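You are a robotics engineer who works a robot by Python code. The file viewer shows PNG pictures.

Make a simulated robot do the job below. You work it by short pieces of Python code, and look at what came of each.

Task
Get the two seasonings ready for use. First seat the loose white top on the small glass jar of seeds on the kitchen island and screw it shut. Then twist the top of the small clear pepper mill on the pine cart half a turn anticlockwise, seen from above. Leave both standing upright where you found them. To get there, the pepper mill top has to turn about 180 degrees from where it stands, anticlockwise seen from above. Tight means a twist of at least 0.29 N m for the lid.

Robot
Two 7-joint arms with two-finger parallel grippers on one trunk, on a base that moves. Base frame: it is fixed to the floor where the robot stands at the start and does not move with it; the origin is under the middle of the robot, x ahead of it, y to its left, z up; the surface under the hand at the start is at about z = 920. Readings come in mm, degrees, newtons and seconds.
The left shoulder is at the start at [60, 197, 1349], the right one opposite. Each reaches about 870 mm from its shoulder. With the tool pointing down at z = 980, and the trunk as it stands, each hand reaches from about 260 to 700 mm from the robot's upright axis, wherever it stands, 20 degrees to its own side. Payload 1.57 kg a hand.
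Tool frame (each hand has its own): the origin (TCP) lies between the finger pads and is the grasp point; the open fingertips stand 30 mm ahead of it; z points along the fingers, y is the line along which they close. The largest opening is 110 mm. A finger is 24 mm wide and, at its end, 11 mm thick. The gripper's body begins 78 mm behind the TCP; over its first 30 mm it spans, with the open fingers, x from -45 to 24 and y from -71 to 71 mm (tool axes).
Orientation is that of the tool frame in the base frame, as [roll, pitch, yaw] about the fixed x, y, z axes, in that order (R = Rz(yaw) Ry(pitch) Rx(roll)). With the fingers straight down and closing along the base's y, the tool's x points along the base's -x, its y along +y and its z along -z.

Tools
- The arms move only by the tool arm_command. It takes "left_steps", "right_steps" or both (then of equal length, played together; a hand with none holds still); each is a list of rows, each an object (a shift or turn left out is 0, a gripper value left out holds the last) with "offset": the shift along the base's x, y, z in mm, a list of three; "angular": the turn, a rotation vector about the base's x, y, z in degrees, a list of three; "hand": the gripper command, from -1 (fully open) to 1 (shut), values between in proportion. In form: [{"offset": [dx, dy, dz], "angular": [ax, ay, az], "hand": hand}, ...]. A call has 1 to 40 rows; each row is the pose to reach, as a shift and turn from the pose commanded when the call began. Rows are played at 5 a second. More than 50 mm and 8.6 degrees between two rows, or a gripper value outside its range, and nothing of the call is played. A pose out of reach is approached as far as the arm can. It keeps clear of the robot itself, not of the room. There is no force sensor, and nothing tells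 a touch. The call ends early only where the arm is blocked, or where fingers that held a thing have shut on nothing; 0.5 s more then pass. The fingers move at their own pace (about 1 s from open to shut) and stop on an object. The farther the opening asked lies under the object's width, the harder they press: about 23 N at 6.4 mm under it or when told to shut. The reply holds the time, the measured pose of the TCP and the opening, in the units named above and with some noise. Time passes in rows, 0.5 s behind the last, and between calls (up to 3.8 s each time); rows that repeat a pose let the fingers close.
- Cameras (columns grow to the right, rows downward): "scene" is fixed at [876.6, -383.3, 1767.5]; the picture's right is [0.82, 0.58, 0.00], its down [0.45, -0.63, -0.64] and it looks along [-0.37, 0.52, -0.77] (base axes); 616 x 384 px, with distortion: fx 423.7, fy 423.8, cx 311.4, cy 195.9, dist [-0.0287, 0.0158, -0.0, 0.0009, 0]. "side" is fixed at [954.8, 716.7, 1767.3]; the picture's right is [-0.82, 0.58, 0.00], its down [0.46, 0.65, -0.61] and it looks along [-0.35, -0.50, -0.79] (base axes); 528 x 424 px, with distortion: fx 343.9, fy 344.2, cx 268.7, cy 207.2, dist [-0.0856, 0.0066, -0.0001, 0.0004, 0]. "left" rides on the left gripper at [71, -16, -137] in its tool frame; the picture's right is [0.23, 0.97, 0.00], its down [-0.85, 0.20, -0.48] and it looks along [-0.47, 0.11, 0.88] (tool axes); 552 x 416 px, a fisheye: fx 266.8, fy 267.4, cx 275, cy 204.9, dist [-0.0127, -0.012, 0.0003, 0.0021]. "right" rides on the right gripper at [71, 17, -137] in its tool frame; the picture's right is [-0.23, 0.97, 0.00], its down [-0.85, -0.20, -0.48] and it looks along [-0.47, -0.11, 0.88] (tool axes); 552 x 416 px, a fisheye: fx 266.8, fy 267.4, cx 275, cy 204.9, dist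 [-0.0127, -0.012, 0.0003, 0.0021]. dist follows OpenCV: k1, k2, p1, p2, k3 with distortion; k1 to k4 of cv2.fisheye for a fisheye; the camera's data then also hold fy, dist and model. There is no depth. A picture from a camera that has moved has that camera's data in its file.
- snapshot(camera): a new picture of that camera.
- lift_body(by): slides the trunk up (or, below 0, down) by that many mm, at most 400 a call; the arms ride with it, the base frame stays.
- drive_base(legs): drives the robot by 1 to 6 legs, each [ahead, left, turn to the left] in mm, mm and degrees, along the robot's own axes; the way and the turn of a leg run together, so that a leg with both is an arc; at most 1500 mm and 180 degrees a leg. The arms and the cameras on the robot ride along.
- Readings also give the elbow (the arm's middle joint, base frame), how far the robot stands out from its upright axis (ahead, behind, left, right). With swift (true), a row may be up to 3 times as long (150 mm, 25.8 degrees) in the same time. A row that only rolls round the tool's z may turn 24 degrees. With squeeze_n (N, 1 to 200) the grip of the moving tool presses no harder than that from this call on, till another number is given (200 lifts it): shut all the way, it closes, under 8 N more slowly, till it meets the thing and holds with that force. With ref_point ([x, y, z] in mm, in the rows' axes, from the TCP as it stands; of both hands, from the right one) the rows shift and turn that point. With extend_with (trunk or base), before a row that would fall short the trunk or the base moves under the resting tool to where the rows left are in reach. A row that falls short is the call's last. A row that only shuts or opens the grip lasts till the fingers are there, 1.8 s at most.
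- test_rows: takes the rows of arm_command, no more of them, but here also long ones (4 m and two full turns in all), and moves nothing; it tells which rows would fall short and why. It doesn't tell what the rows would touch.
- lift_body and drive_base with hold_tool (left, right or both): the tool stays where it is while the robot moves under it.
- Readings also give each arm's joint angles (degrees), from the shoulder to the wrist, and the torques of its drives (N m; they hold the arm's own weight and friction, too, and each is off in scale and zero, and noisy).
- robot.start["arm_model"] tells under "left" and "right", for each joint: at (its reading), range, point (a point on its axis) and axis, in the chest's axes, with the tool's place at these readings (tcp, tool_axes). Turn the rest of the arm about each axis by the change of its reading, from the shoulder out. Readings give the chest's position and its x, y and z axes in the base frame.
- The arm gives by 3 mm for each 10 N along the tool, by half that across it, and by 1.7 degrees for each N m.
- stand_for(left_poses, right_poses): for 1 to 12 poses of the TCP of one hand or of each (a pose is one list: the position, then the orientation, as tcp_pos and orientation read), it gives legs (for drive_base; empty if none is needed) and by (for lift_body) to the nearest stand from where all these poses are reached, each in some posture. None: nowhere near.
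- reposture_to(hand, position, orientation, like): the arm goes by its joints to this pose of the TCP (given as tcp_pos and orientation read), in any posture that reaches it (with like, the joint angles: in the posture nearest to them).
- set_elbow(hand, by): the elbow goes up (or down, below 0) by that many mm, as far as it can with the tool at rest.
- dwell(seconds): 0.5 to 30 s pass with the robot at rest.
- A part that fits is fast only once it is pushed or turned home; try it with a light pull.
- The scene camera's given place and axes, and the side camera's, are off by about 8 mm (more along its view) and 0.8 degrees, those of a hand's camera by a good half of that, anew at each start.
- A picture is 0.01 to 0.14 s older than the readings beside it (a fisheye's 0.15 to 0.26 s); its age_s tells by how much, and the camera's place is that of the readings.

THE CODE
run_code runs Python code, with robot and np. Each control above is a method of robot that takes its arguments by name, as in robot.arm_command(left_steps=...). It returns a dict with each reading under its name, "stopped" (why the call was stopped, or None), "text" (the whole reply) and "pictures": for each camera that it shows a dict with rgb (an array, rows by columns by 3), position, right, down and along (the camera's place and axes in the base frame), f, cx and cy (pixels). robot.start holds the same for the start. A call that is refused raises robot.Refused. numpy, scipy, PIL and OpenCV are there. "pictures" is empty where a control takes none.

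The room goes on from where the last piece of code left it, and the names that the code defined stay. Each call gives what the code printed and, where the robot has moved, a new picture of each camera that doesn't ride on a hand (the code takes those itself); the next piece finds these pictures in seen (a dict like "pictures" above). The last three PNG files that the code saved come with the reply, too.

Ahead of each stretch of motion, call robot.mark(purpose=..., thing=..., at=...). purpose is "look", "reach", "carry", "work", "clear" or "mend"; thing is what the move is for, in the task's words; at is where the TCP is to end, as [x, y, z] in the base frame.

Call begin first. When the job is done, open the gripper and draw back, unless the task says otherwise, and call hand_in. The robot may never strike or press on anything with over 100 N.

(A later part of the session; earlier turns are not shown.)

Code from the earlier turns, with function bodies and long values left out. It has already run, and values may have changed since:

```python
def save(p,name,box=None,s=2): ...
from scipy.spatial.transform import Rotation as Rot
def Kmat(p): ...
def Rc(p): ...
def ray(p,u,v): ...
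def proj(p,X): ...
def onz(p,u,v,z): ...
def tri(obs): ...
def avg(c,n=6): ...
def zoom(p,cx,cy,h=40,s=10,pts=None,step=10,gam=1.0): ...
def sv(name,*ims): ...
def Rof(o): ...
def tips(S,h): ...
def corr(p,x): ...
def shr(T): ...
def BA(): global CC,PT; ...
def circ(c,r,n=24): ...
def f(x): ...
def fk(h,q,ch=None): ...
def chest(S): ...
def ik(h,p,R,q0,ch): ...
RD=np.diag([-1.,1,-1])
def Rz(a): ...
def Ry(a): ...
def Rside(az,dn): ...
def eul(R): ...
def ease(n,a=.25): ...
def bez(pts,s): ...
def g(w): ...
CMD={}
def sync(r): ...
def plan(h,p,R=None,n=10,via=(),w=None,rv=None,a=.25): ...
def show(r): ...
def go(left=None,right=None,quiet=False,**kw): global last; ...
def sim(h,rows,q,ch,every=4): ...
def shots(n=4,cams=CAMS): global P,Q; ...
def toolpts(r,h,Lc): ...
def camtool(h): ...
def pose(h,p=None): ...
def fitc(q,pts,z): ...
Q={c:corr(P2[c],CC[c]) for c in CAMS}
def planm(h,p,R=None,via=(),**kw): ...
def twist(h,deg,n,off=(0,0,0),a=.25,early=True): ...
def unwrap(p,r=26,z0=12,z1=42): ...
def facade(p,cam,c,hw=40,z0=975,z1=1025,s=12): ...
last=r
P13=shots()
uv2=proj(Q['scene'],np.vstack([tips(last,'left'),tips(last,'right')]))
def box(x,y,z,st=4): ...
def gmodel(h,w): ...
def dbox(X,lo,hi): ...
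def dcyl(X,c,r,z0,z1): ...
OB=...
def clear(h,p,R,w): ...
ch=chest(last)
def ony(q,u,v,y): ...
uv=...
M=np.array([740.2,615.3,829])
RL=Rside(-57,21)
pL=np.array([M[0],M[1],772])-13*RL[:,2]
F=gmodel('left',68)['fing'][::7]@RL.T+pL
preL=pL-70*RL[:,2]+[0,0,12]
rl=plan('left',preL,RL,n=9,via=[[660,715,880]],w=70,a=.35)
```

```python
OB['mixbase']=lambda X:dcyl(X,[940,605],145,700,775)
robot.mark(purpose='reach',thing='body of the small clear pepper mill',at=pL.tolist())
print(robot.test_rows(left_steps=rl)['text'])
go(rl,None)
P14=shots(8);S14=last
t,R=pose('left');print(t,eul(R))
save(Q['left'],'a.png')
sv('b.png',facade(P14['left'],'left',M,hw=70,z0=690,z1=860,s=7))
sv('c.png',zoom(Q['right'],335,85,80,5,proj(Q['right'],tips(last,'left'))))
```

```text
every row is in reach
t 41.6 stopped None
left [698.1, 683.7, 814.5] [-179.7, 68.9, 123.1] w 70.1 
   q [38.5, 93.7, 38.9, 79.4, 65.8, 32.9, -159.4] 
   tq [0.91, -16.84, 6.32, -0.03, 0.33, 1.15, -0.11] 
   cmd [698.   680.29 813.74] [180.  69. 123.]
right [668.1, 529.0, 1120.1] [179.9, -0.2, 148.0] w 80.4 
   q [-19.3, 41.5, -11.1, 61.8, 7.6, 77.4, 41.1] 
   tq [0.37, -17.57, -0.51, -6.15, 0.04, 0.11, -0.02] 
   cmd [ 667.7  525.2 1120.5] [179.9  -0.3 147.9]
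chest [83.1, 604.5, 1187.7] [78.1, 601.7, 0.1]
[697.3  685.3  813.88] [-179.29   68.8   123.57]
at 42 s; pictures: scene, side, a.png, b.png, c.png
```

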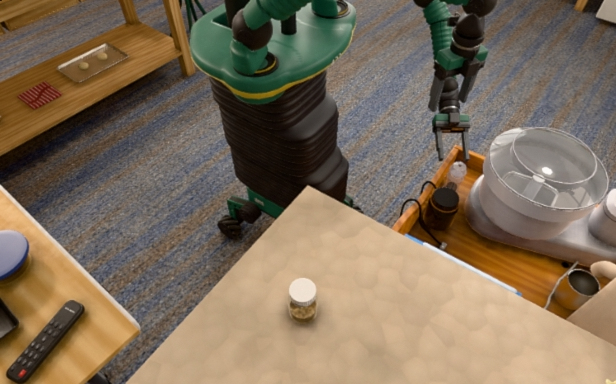

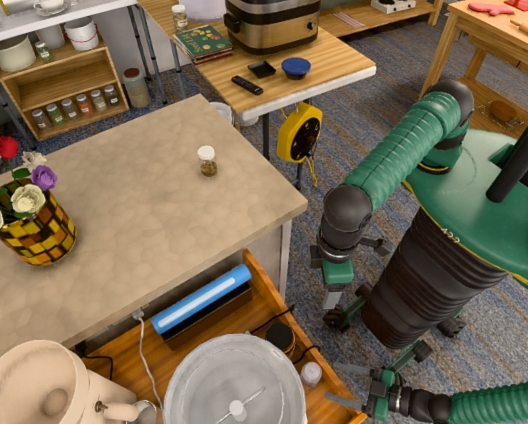

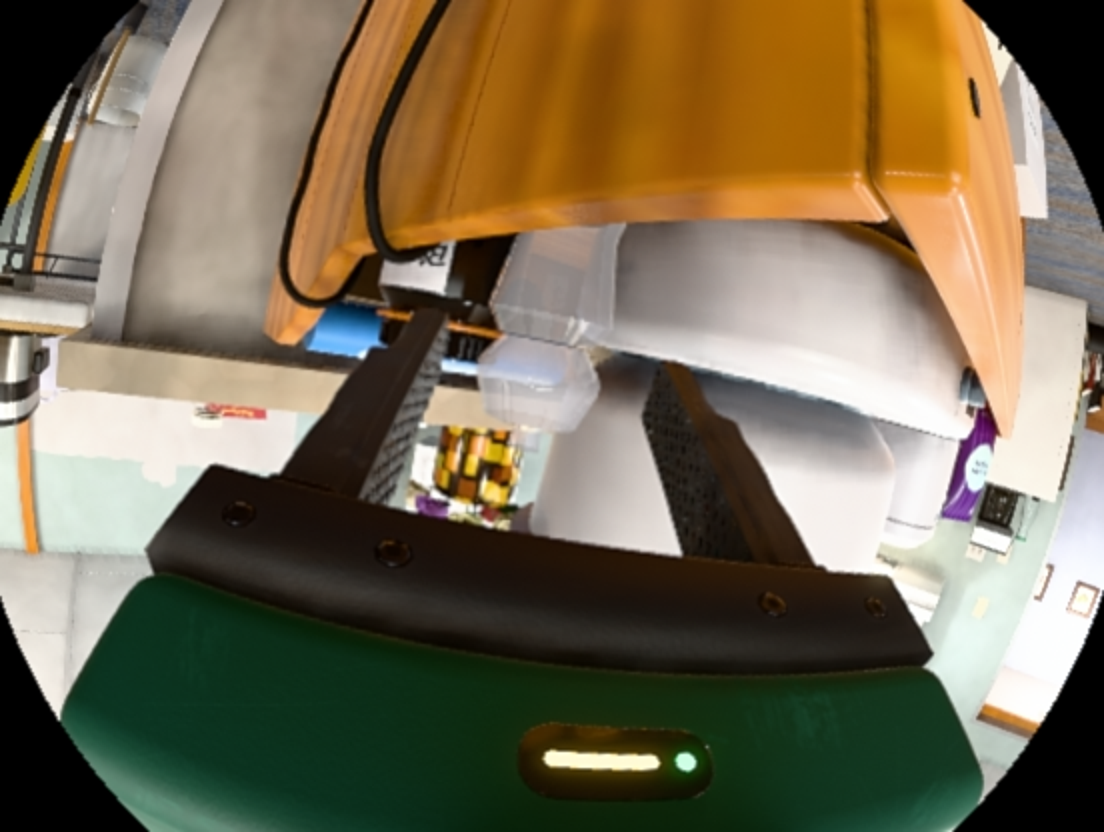

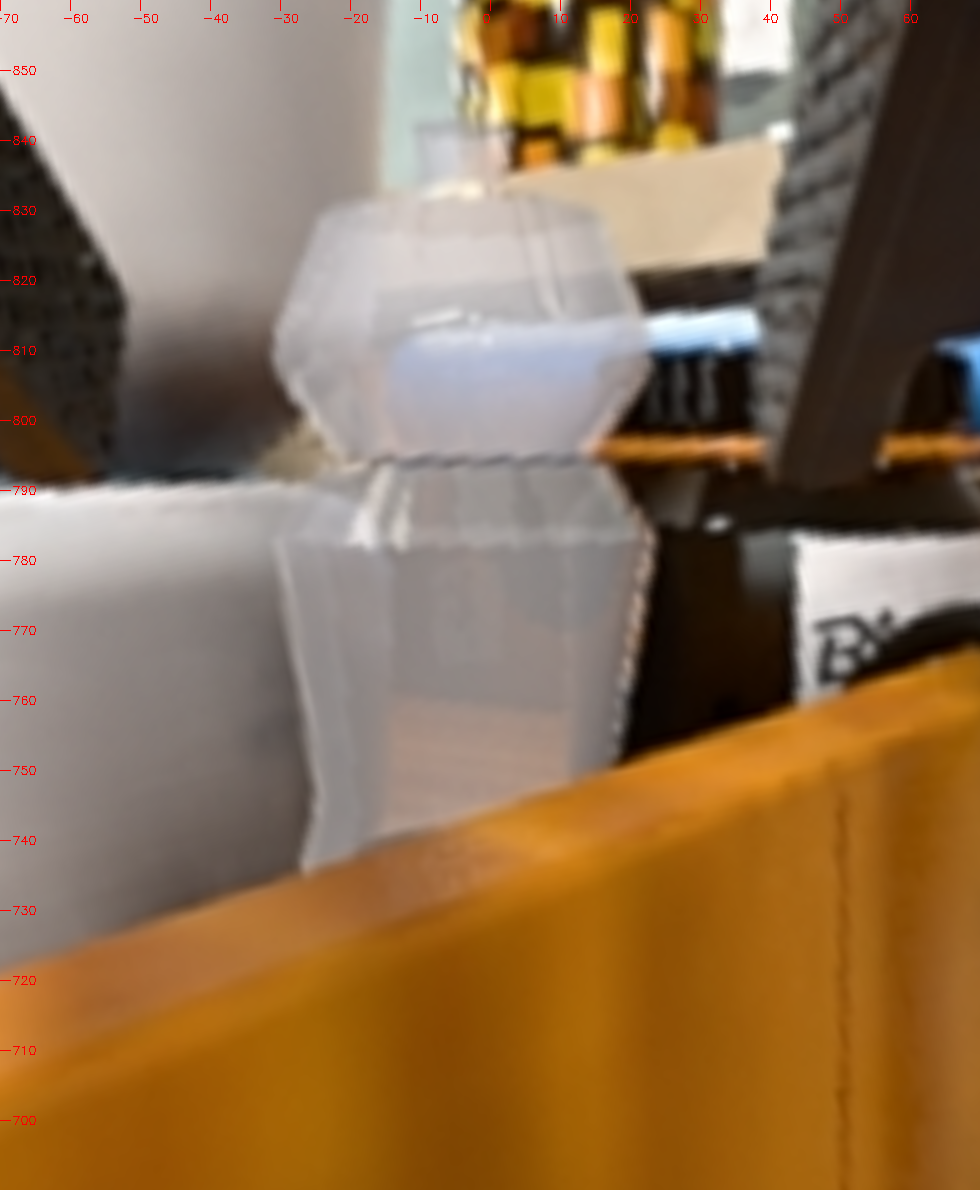

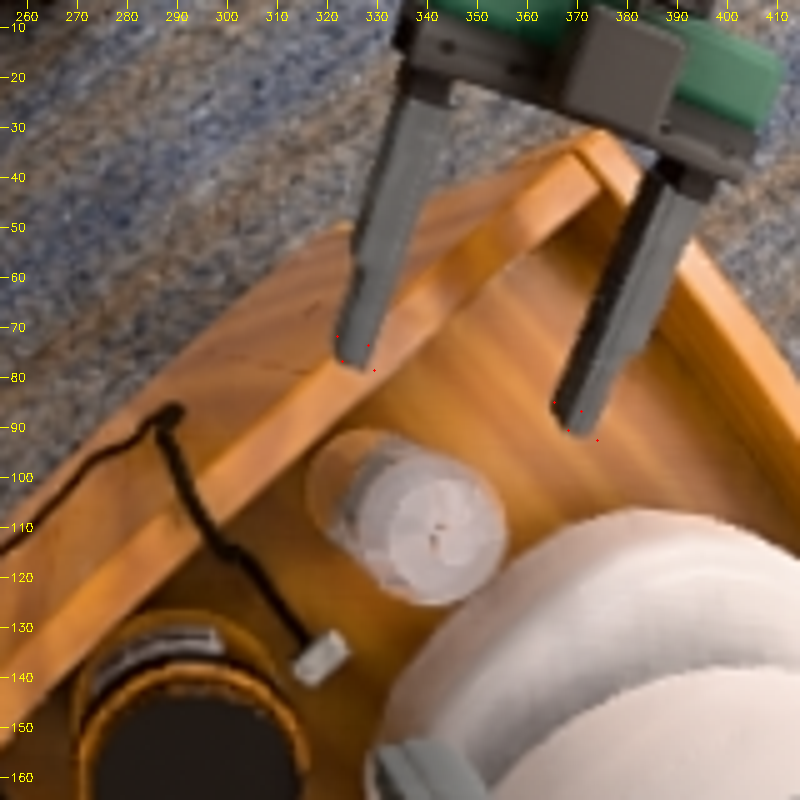

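```python
def facpt(q,c,u,z):
    d=np.r_[(c-q['position'])[:2],0];d/=np.linalg.norm(d);e=np.array([d[1],-d[0],0]);return proj(q,np.array([c[0],c[1],z])+u*e)[0]
k,e=tri([(Q['left'],*facpt(Q['left'],M,-3.8,842)),(Q['right'],346,113.5)]);print('knob',k,e)
k2,e=tri([(Q['left'],*facpt(Q['left'],M,-3.9,829.5)),(Q['right'],343.3,111.8)]);print('top',k2,e)
print('corner',tri([(Q['left'],479,86),(Q['right'],375.5,30.5)]),'inner',tri([(Q['left'],444,109),(Q['right'],375,42)]))
print('cable top',tri([(Q['left'],201,130),(Q['right'],289,94)]))
def onx(q,u,v,x): o,d=ray(q,u,v);return o+d*(x-o[0])/d[0]
print([onx(Q['left'],*uv,698.5) for uv in[(230,120),(260,116),(300,112.5),(400,109)]])
print(Q['left']['position'],Q['right']['position'],P13['right']['position'],P14['right']['position'])
```

```text
knob [742.36 617.05 841.69] [1.04 1.04]
top [741.58 617.03 828.94] [1.8 1.8]
corner (array([682.91, 784.35, 754.89]), array([1.43, 1.43])) inner (array([699.52, 766.58, 756.79]), array([1.95, 1.95]))
cable top (array([675.71, 573.69, 771.41]), array([12.34, 12.34]))
[array([698.5 , 607.33, 762.04]), array([698.5 , 650.02, 761.08]), array([698.5 , 689.23, 760.55]), array([698.5 , 749.46, 759.3 ])]
[604.12 799.71 796.75] [ 616.32  581.17 1259.13] [ 617.3  576.9 1258.9] [ 618.6  580.4 1258.7]
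at 42 s; pictures: none, as the robot has not moved
```

```python
M=np.array([742.7,617.6,829]);M0=M.copy()
OB['wall']=lambda X:dbox(X,[681,270,0],[699,785,760]);OB['side']=lambda X:dbox(X,[681,767,0],[1400,786,760])
RL=Rside(-58,17.5);pL=np.array([M[0],M[1],776.5])-13*RL[:,2]
print(clear('left',pL,RL,70))
rl=planm('left',pL,RL,n=8,via=[pL-35*RL[:,2]+[0,0,8]],w=70,a=.4)
t0,R0=pose('left')
print([min((v,k) for k,v in clear('left',t0+d['offset'],Rot.from_rotvec(d['angular'],degrees=True).as_matrix()@R0,70).items()) for d in rl])
tx=robot.test_rows(left_steps=rl)['text'];print(tx)
print(robot.test_rows(left_steps=rl+[dict(rl[-1],offset=(np.array(rl[-1]['offset'])+[-35,-10,100]).tolist())])['text'])
if 'every row' in tx and min(v[0] for v in clear('left',pL,RL,70).values())>3:
    go(rl,None)
    P15=shots(6);S15=last
    t,R=pose('left');print(t,eul(R),pL)
    save(Q['left'],'a.png')
    sv('b.png',facade(P15['left'],'left',M,hw=70,z0=720,z1=850,s=7))
    sv('c.png',zoom(Q['right'],335,100,50,8,proj(Q['right'],tips(last,'left'))))
```

```text
{'wall': (5.8, 'fing'), 'side': (18.7, 'wrist'), 'mixbase': (5.7, 'fing'), 'bowl_lo': (30.5, 'fing'), 'bowl': (124.9, 'body'), 'guard': (190.1, 'body'), 'dark': (45.4, 'fing'), 'cable': (11.0, 'fing')}
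[((31.1, 'fing'), 'wall'), ((28.2, 'fing'), 'wall'), ((23.4, 'fing'), 'wall'), ((16.9, 'fing'), 'wall'), ((10.1, 'fing'), 'wall'), ((7.4, 'fing'), 'wall'), ((6.2, 'fing'), 'wall'), ((5.7, 'fing'), 'mixbase')]
every row is in reach
every row is in reach
t 43.8 stopped None
left [737.2, 624.7, 779.7] [179.7, 72.9, 121.8] w 70.1 
   q [25.1, 105.1, 40.4, 56.9, 63.5, 38.8, -152.6] 
   tq [0.63, -17.74, 5.53, -0.72, 0.42, 1.07, -0.12] 
   cmd [736.82 623.1  780.27] [179.16  72.7  121.3 ]
right [668.0, 528.8, 1120.1] [179.9, -0.2, 148.0] w 80.4 
   q [-19.3, 41.4, -11.1, 61.8, 7.6, 77.4, 41.1] 
   tq [0.1, -18.15, -0.68, -6.01, 0.1, 0.08, -0.06] 
   cmd [ 667.7  525.2 1120.5] [179.9  -0.3 147.9]
chest [83.1, 604.2, 1187.7] [78.1, 601.7, 0.1]
[737.3  623.67 779.92] [179.84  72.95 121.78] [736.13 628.11 780.41]
at 44 s; pictures: scene, side, a.png, b.png, c.png
```

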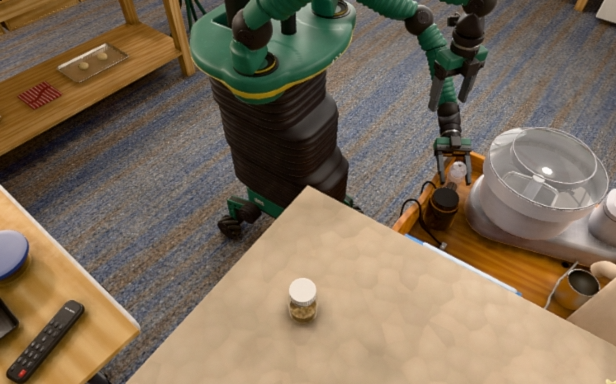

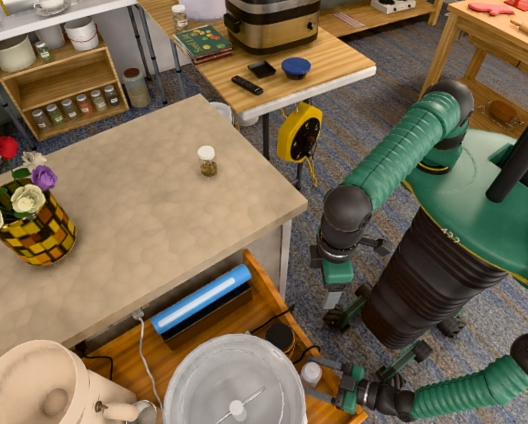

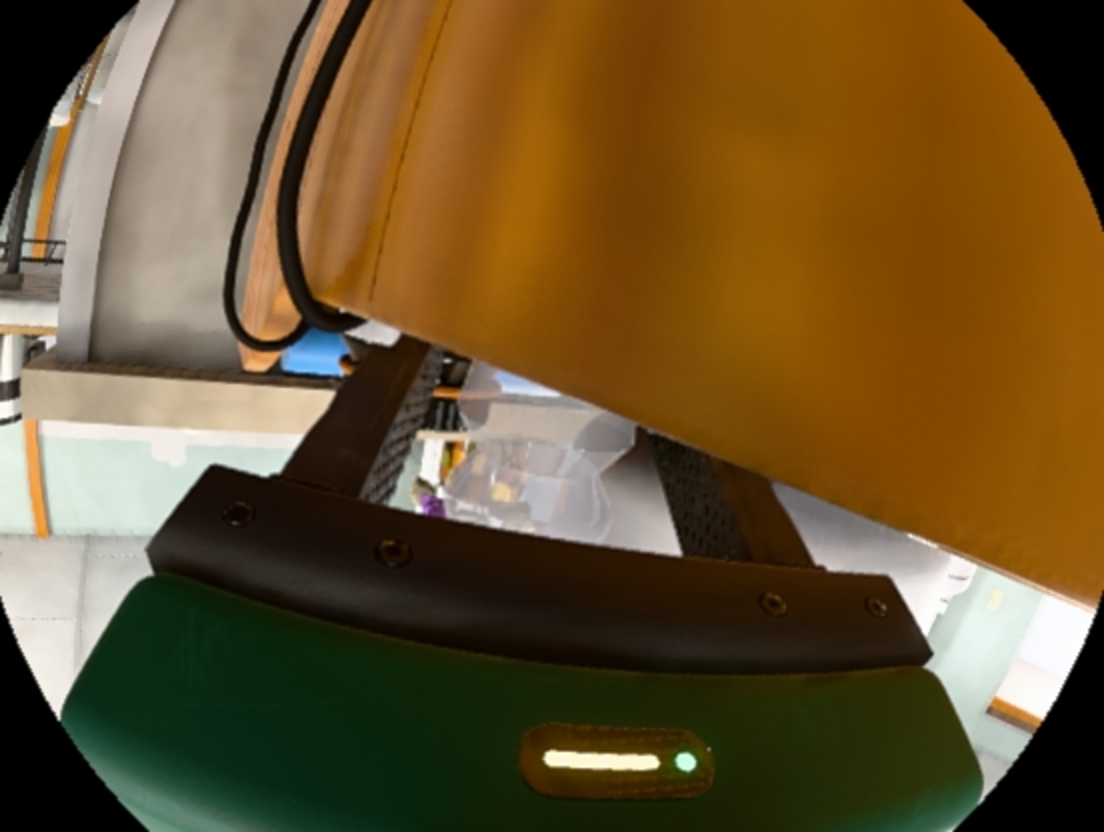

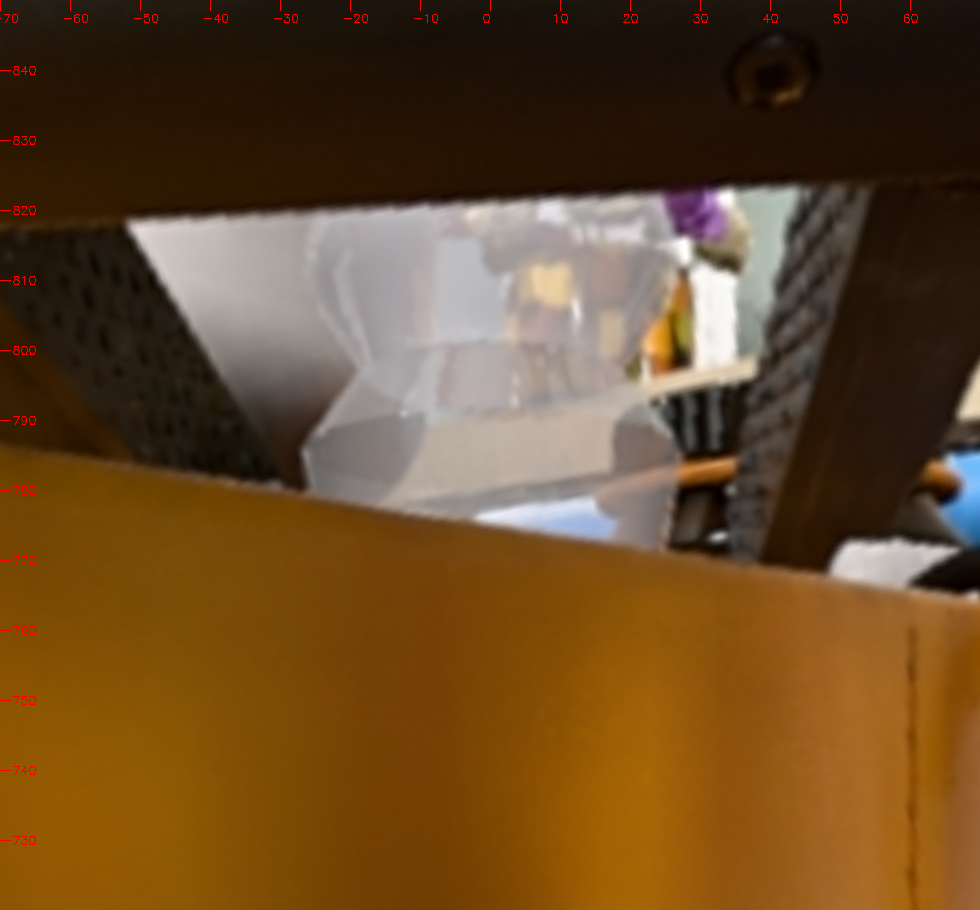

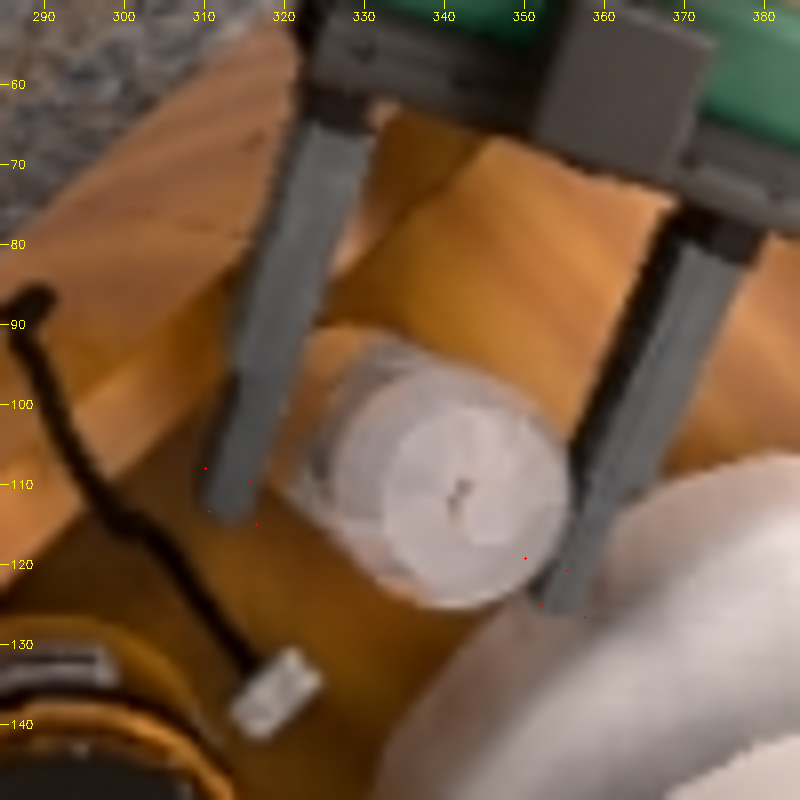

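```python
o=[.7,.7,0]
go([{'offset':o,'hand':g(62)},{'offset':o,'hand':1}],None)
P16=shots(6);S16=last
GL=[x.copy() for x in CMD['left']];GLm=pose('left');print(GLm[0],eul(GLm[1]))
sv('b.png',facade(P16['left'],'left',M,hw=50,z0=750,z1=850,s=8),zoom(Q['right'],335,100,50,8))
```

```text
t 45.1 stopped None
left [737.4, 626.7, 780.4] [179.5, 73.0, 121.6] w 52.7 
   q [25.0, 105.2, 40.2, 56.4, 63.3, 39.1, -152.2] 
   tq [0.29, -16.43, 4.34, -1.08, 0.24, 0.67, -0.05] 
   cmd [737.52 623.8  780.27] [179.16  72.7  121.3 ]
right [667.7, 528.8, 1120.3] [179.9, -0.2, 148.0] w 80.4 
   q [-19.3, 41.5, -11.1, 61.8, 7.6, 77.4, 41.1] 
   tq [0.0, -17.43, -0.14, -5.91, -0.03, 0.06, -0.03] 
   cmd [ 667.7  525.2 1120.5] [179.9  -0.3 147.9]
chest [82.7, 604.2, 1187.8] [78.1, 601.7, 0.1]
[738.04 625.6  779.03] [179.93  72.99 121.93]
at 45 s; pictures: scene, side, b.png
```

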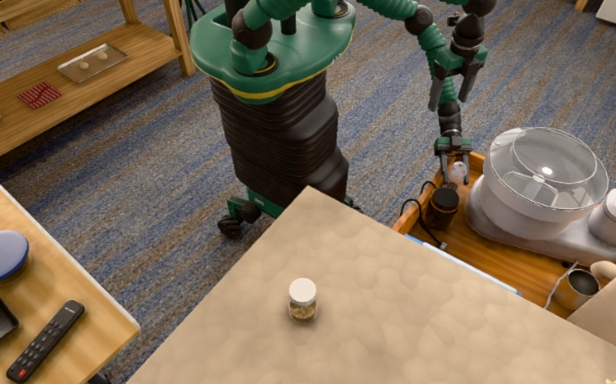

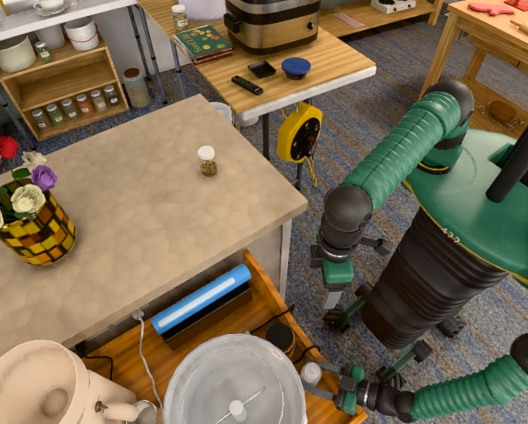

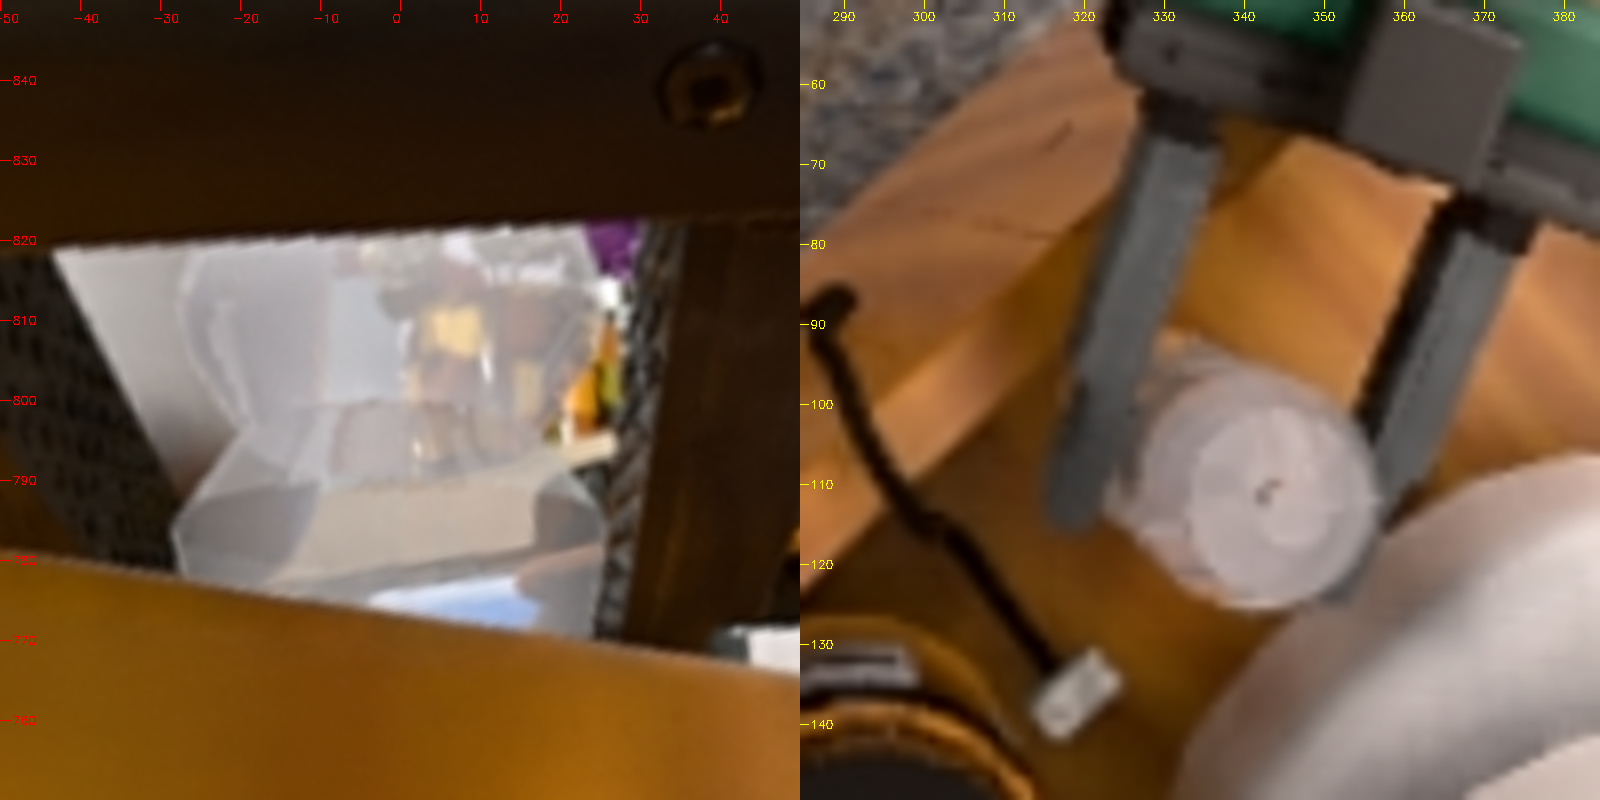

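```python
D=np.array([-28,-6,105.]);p=CMD['left'][0]
robot.mark(purpose='carry',thing='small clear pepper mill: lift it clear of the mixer',at=(p+D).tolist())
rl=plan('left',p+D,n=10,via=[p+[0,0,90]],a=.4)
M1=M0+[1,0,0]+D
rr=planm('right',[M1[0],M1[1],998],Rz(-34)@RD,n=10,via=[[M1[0]-5,M1[1]-10,1100]],w=70,a=.35)
tx=robot.test_rows(left_steps=rl,right_steps=rr)['text'];print(tx)
print(min(min((v,k) for k,v in clear('right',np.array([M1[0],M1[1],939]),Rz(a)@RD,66).items()) for a in range(-40,160,10)))
if 'every row' in tx:
    go(rl,rr)
    P17=shots(8);S17=last
    for h in('left','right'): t,R=pose(h);print(h,t,eul(R))
    mod=np.vstack([circ([M1[0],M1[1],z+105],r) for z,r in[(829,19),(810,26.5),(783,27),(700,27)]])
    sv('a.png',facade(P17['left'],'left',M1,hw=50,z0=780,z1=940,s=6))
    u=proj(Q['right'],M1)[0]
    sv('b.png',zoom(Q['right'],u[0],u[1]-10,60,8,proj(Q['right'],mod)))
    u=proj(Q['scene'],M1-[0,0,50])[0];v=proj(Q['side'],M1-[0,0,50])[0]
    sv('c.png',zoom(Q['scene'],*u,40,10,proj(Q['scene'],mod)),zoom(Q['side'],*v,40,10,proj(Q['side'],mod)))
```

```text
every row is in reach
((32.4, 'fing'), 'bowl')
t 47.5 stopped None
left [709.4, 620.7, 883.9] [179.3, 72.9, 121.3] w 52.7 
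   q [37.5, 90.4, 48.1, 86.5, 71.5, 26.1, -164.2] 
   tq [0.25, -16.61, 7.6, -0.2, 0.15, 1.67, -0.05] 
   cmd [709.52 617.8  885.27] [179.16  72.7  121.3 ]
right [715.3, 612.0, 996.1] [-179.9, 0.1, 145.8] w 70.4 
   q [-23.2, 66.8, -9.8, 37.1, 9.0, 76.4, 51.2] 
   tq [-0.17, -21.82, -0.61, -5.83, -0.01, 0.08, -0.01] 
   cmd [714.23 608.22 996.84] [179.84  -0.09 145.99]
chest [83.4, 604.8, 1188.0] [78.1, 601.6, 0.1]
left [710.69 619.87 883.52] [179.46  72.82 121.46]
right [716.53 611.56 998.07] [-179.92    0.2   145.72]
at 48 s; pictures: scene, side, a.png, b.png, c.png
```

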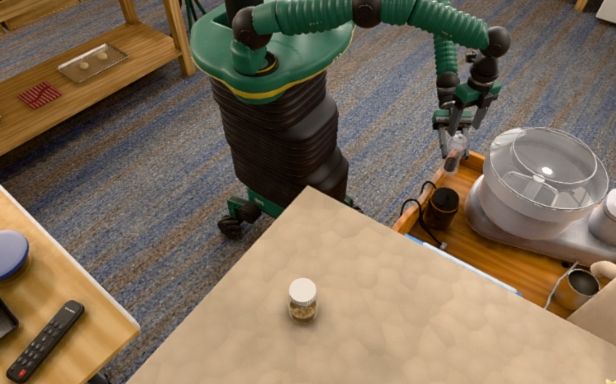

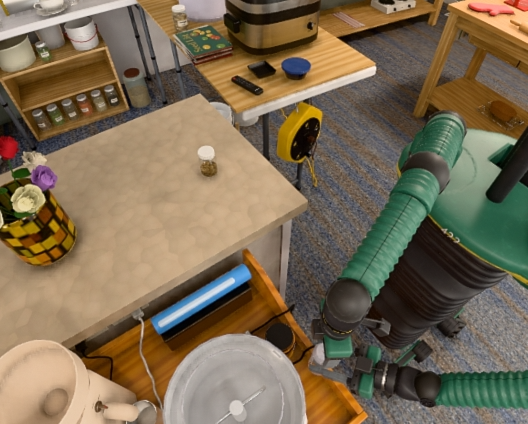

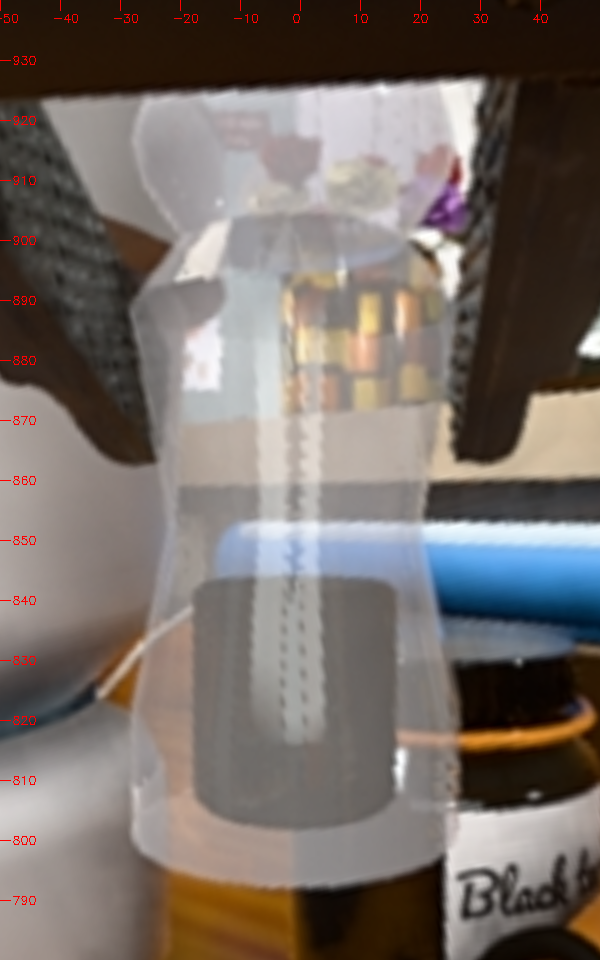

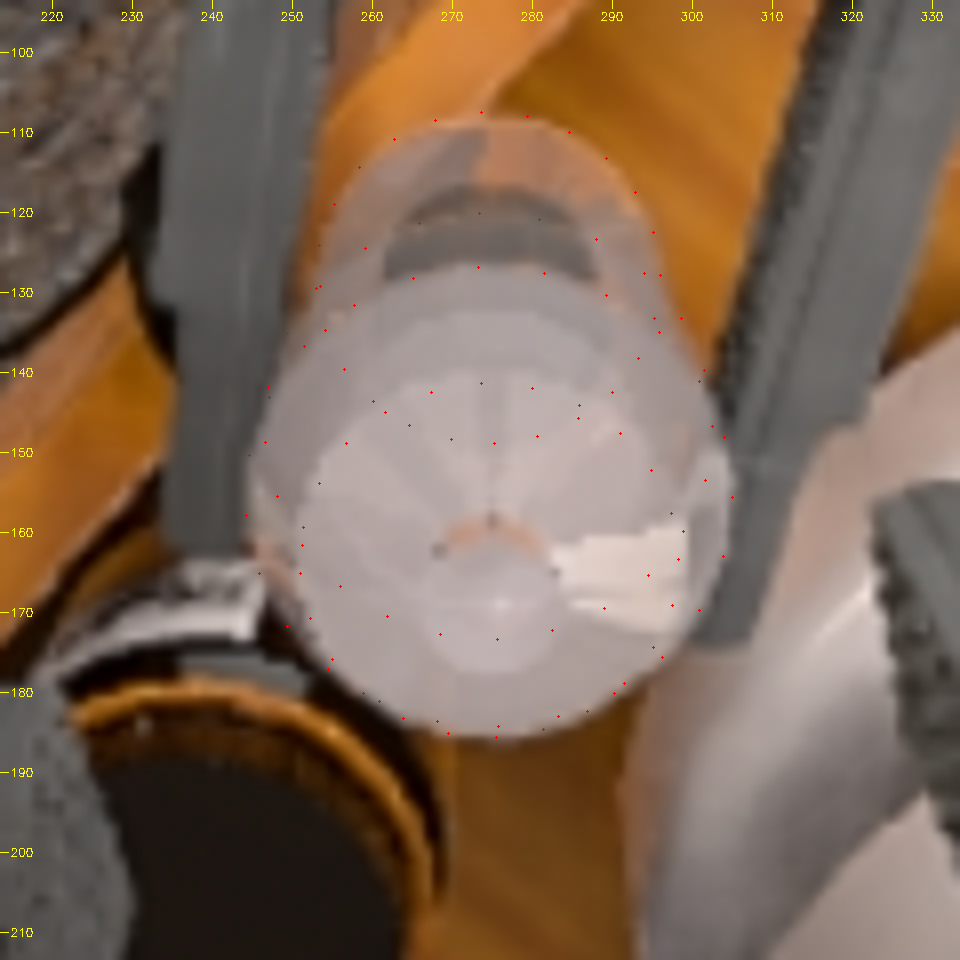

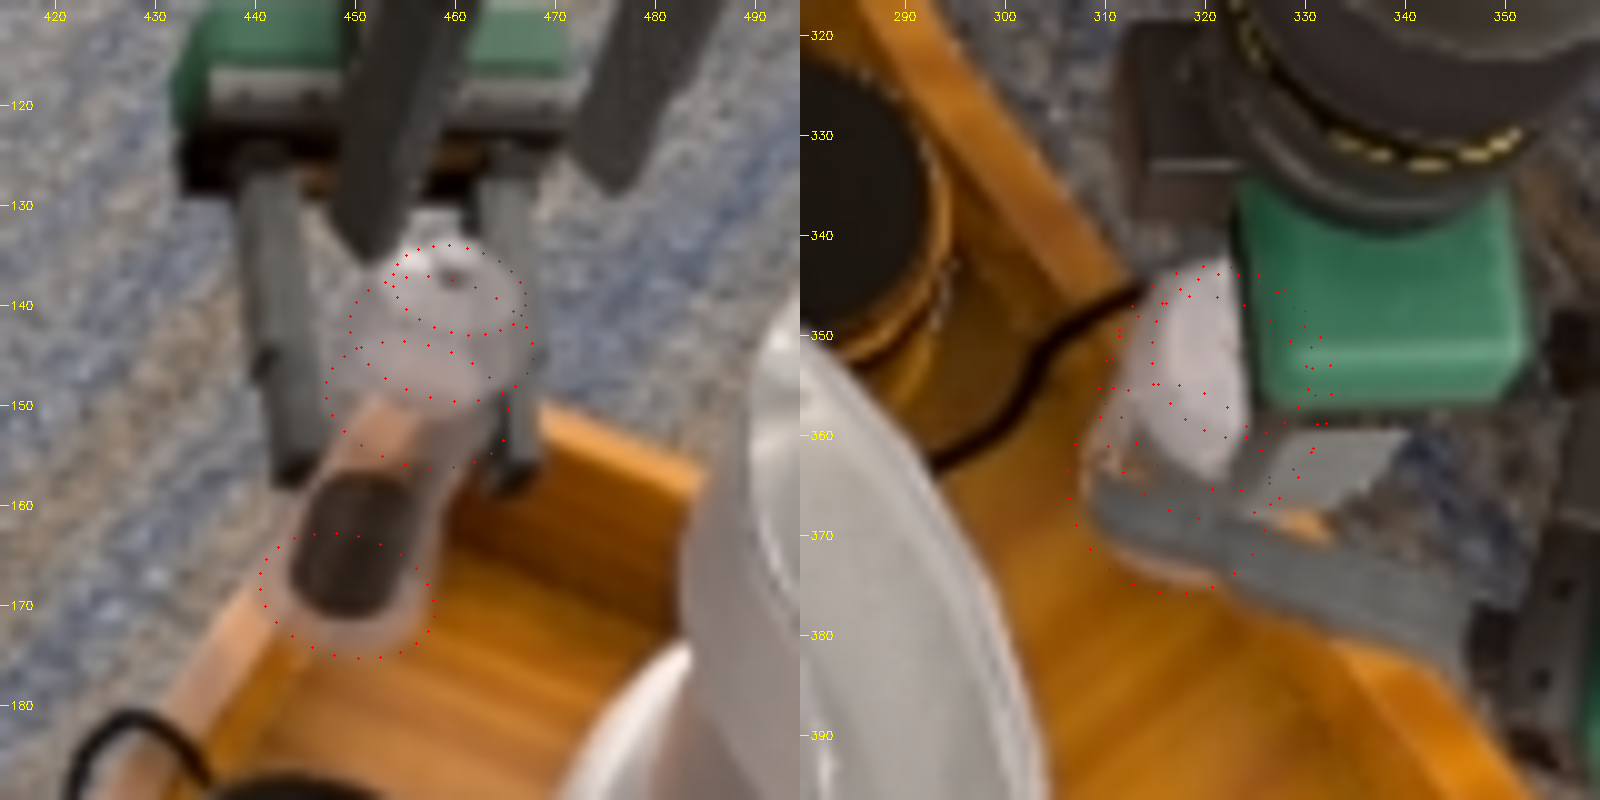

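```python
M1=np.array([716.0,611.7,934])
robot.mark(purpose='reach',thing='top of the pepper mill',at=[716,611.7,939])
p=CMD['right'][0]
rr=plan('right',p+[0.2,0.6,-58.6],n=7,w=66,a=.4)
rr.append(dict(rr[-1],hand=g(62)));rr.append(dict(rr[-1],hand=1))
go(None,rr)
P18=shots(10);S18=last
for h in('left','right'): t,R=pose(h);print(h,t,eul(R))
sv('a.png',facade(P18['left'],'left',M1,hw=50,z0=780,z1=940,s=6))
sv('b.png',zoom(Q['right'],275,180,60,8,proj(Q['right'],[t+R@[0,-1.2,z] for z in(-8,5,24,135)])))
```

```text
t 50.6 stopped None
left [709.8, 621.0, 883.7] [-179.8, 73.0, 122.2] w 52.7 
   q [37.4, 90.3, 48.0, 86.4, 71.5, 26.2, -163.8] 
   tq [-0.39, -15.25, 7.98, 0.77, -0.07, 1.66, -0.24] 
   cmd [709.52 617.8  885.27] [179.16  72.7  121.3 ]
right [716.9, 611.7, 937.4] [-179.9, -0.2, 145.7] w 51.9 
   q [-22.8, 72.2, -9.1, 37.0, 9.4, 71.1, 50.9] 
   tq [-0.36, -22.81, -0.16, -6.26, 0.29, -0.29, 0.02] 
   cmd [714.43 608.82 938.24] [179.84  -0.09 145.99]
chest [83.0, 602.2, 1188.2] [78.0, 601.6, 0.1]
left [708.89 621.38 883.2 ] [-180.     72.76  122.04]
right [716.86 612.54 938.43] [179.99  -0.22 145.75]
at 51 s; pictures: scene, side, a.png, b.png
```

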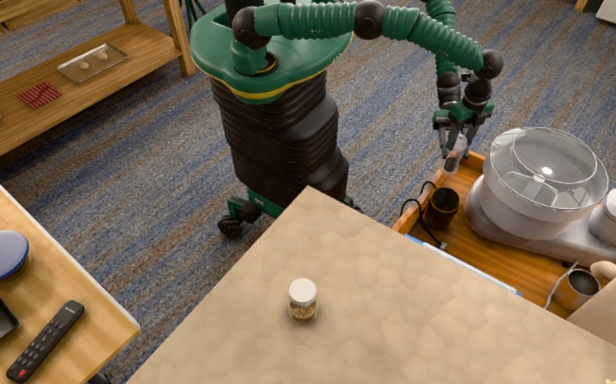

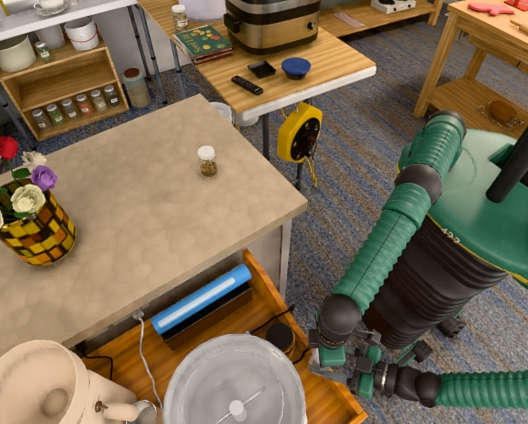

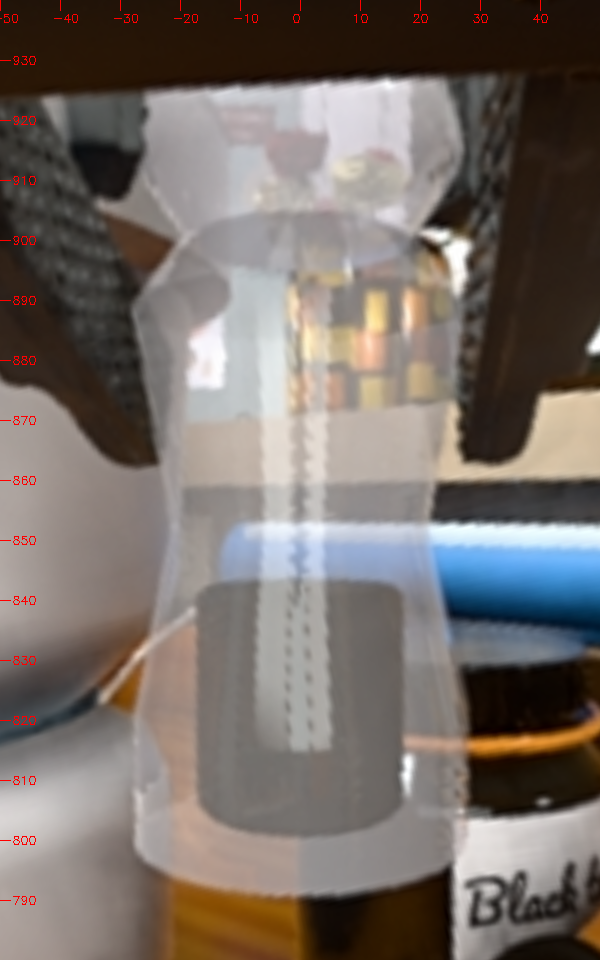

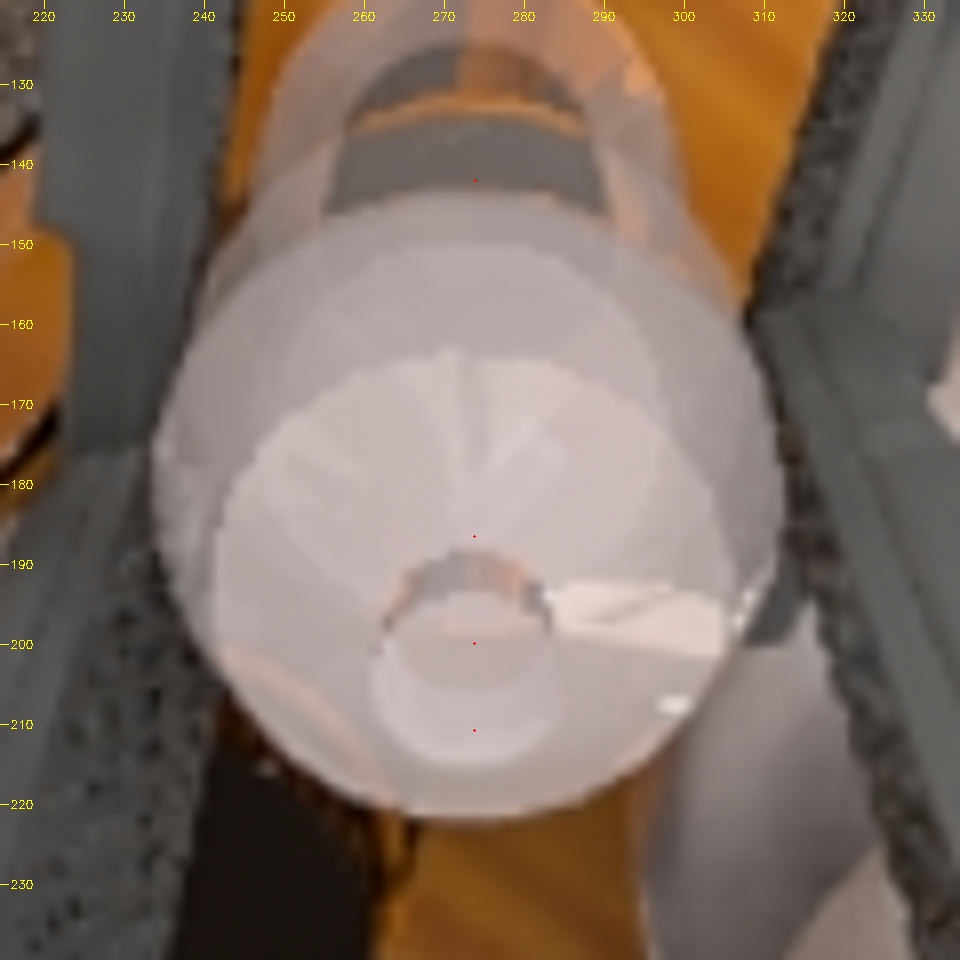

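```python
robot.mark(purpose='work',thing='top of the pepper mill: half a turn anticlockwise',at=[716,612,938])
rr=twist('right',181,17,[0,0,0.3],a=.25,early=False)
tx=robot.test_rows(right_steps=rr)['text'];print(tx,rr[-1])
if 'every row' in tx:
    go(None,rr)
    P19=shots(10);S19=last
    for h in('left','right'): t,R=pose(h);print(h,t,eul(R))
    sv('a.png',facade(P18['left'],'left',M1,hw=50,z0=780,z1=940,s=6),facade(P19['left'],'left',M1,hw=50,z0=780,z1=940,s=6))
    sv('b.png',zoom(Q['right'],275,180,60,8,proj(Q['right'],[t+R@[0,-1.2,z] for z in(-8,5,24,135)])))
```

```text
every row is in reach {'offset': [0.0, 0.0, 0.3], 'angular': [-0.03876151058764506, -0.5742517465246209, 180.99908489403174]}
t 54.3 stopped None
left [712.0, 619.0, 884.1] [-179.3, 72.7, 122.7] w 52.7 
   q [37.1, 90.4, 48.1, 86.2, 71.6, 26.0, -163.6] 
   tq [1.21, -16.39, 7.02, 0.97, -0.32, 2.02, -0.26] 
   cmd [709.52 617.8  885.27] [179.16  72.7  121.3 ]
right [714.4, 613.1, 937.8] [-179.9, 1.0, -32.9] w 51.9 
   q [-14.1, 72.4, 17.7, 38.0, -16.9, 71.4, -122.1] 
   tq [2.81, -21.27, -0.5, -6.8, -1.52, -0.85, -0.07] 
   cmd [714.43 608.82 938.54] [-179.84    0.09  -33.01]
chest [82.9, 602.1, 1188.2] [78.0, 601.6, 0.1]
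left [711.84 620.82 882.23] [-178.9    72.73  123.19]
right [715.55 612.76 938.39] [-179.75    0.88  -32.93]
at 54 s; pictures: scene, side, a.png, b.png
```

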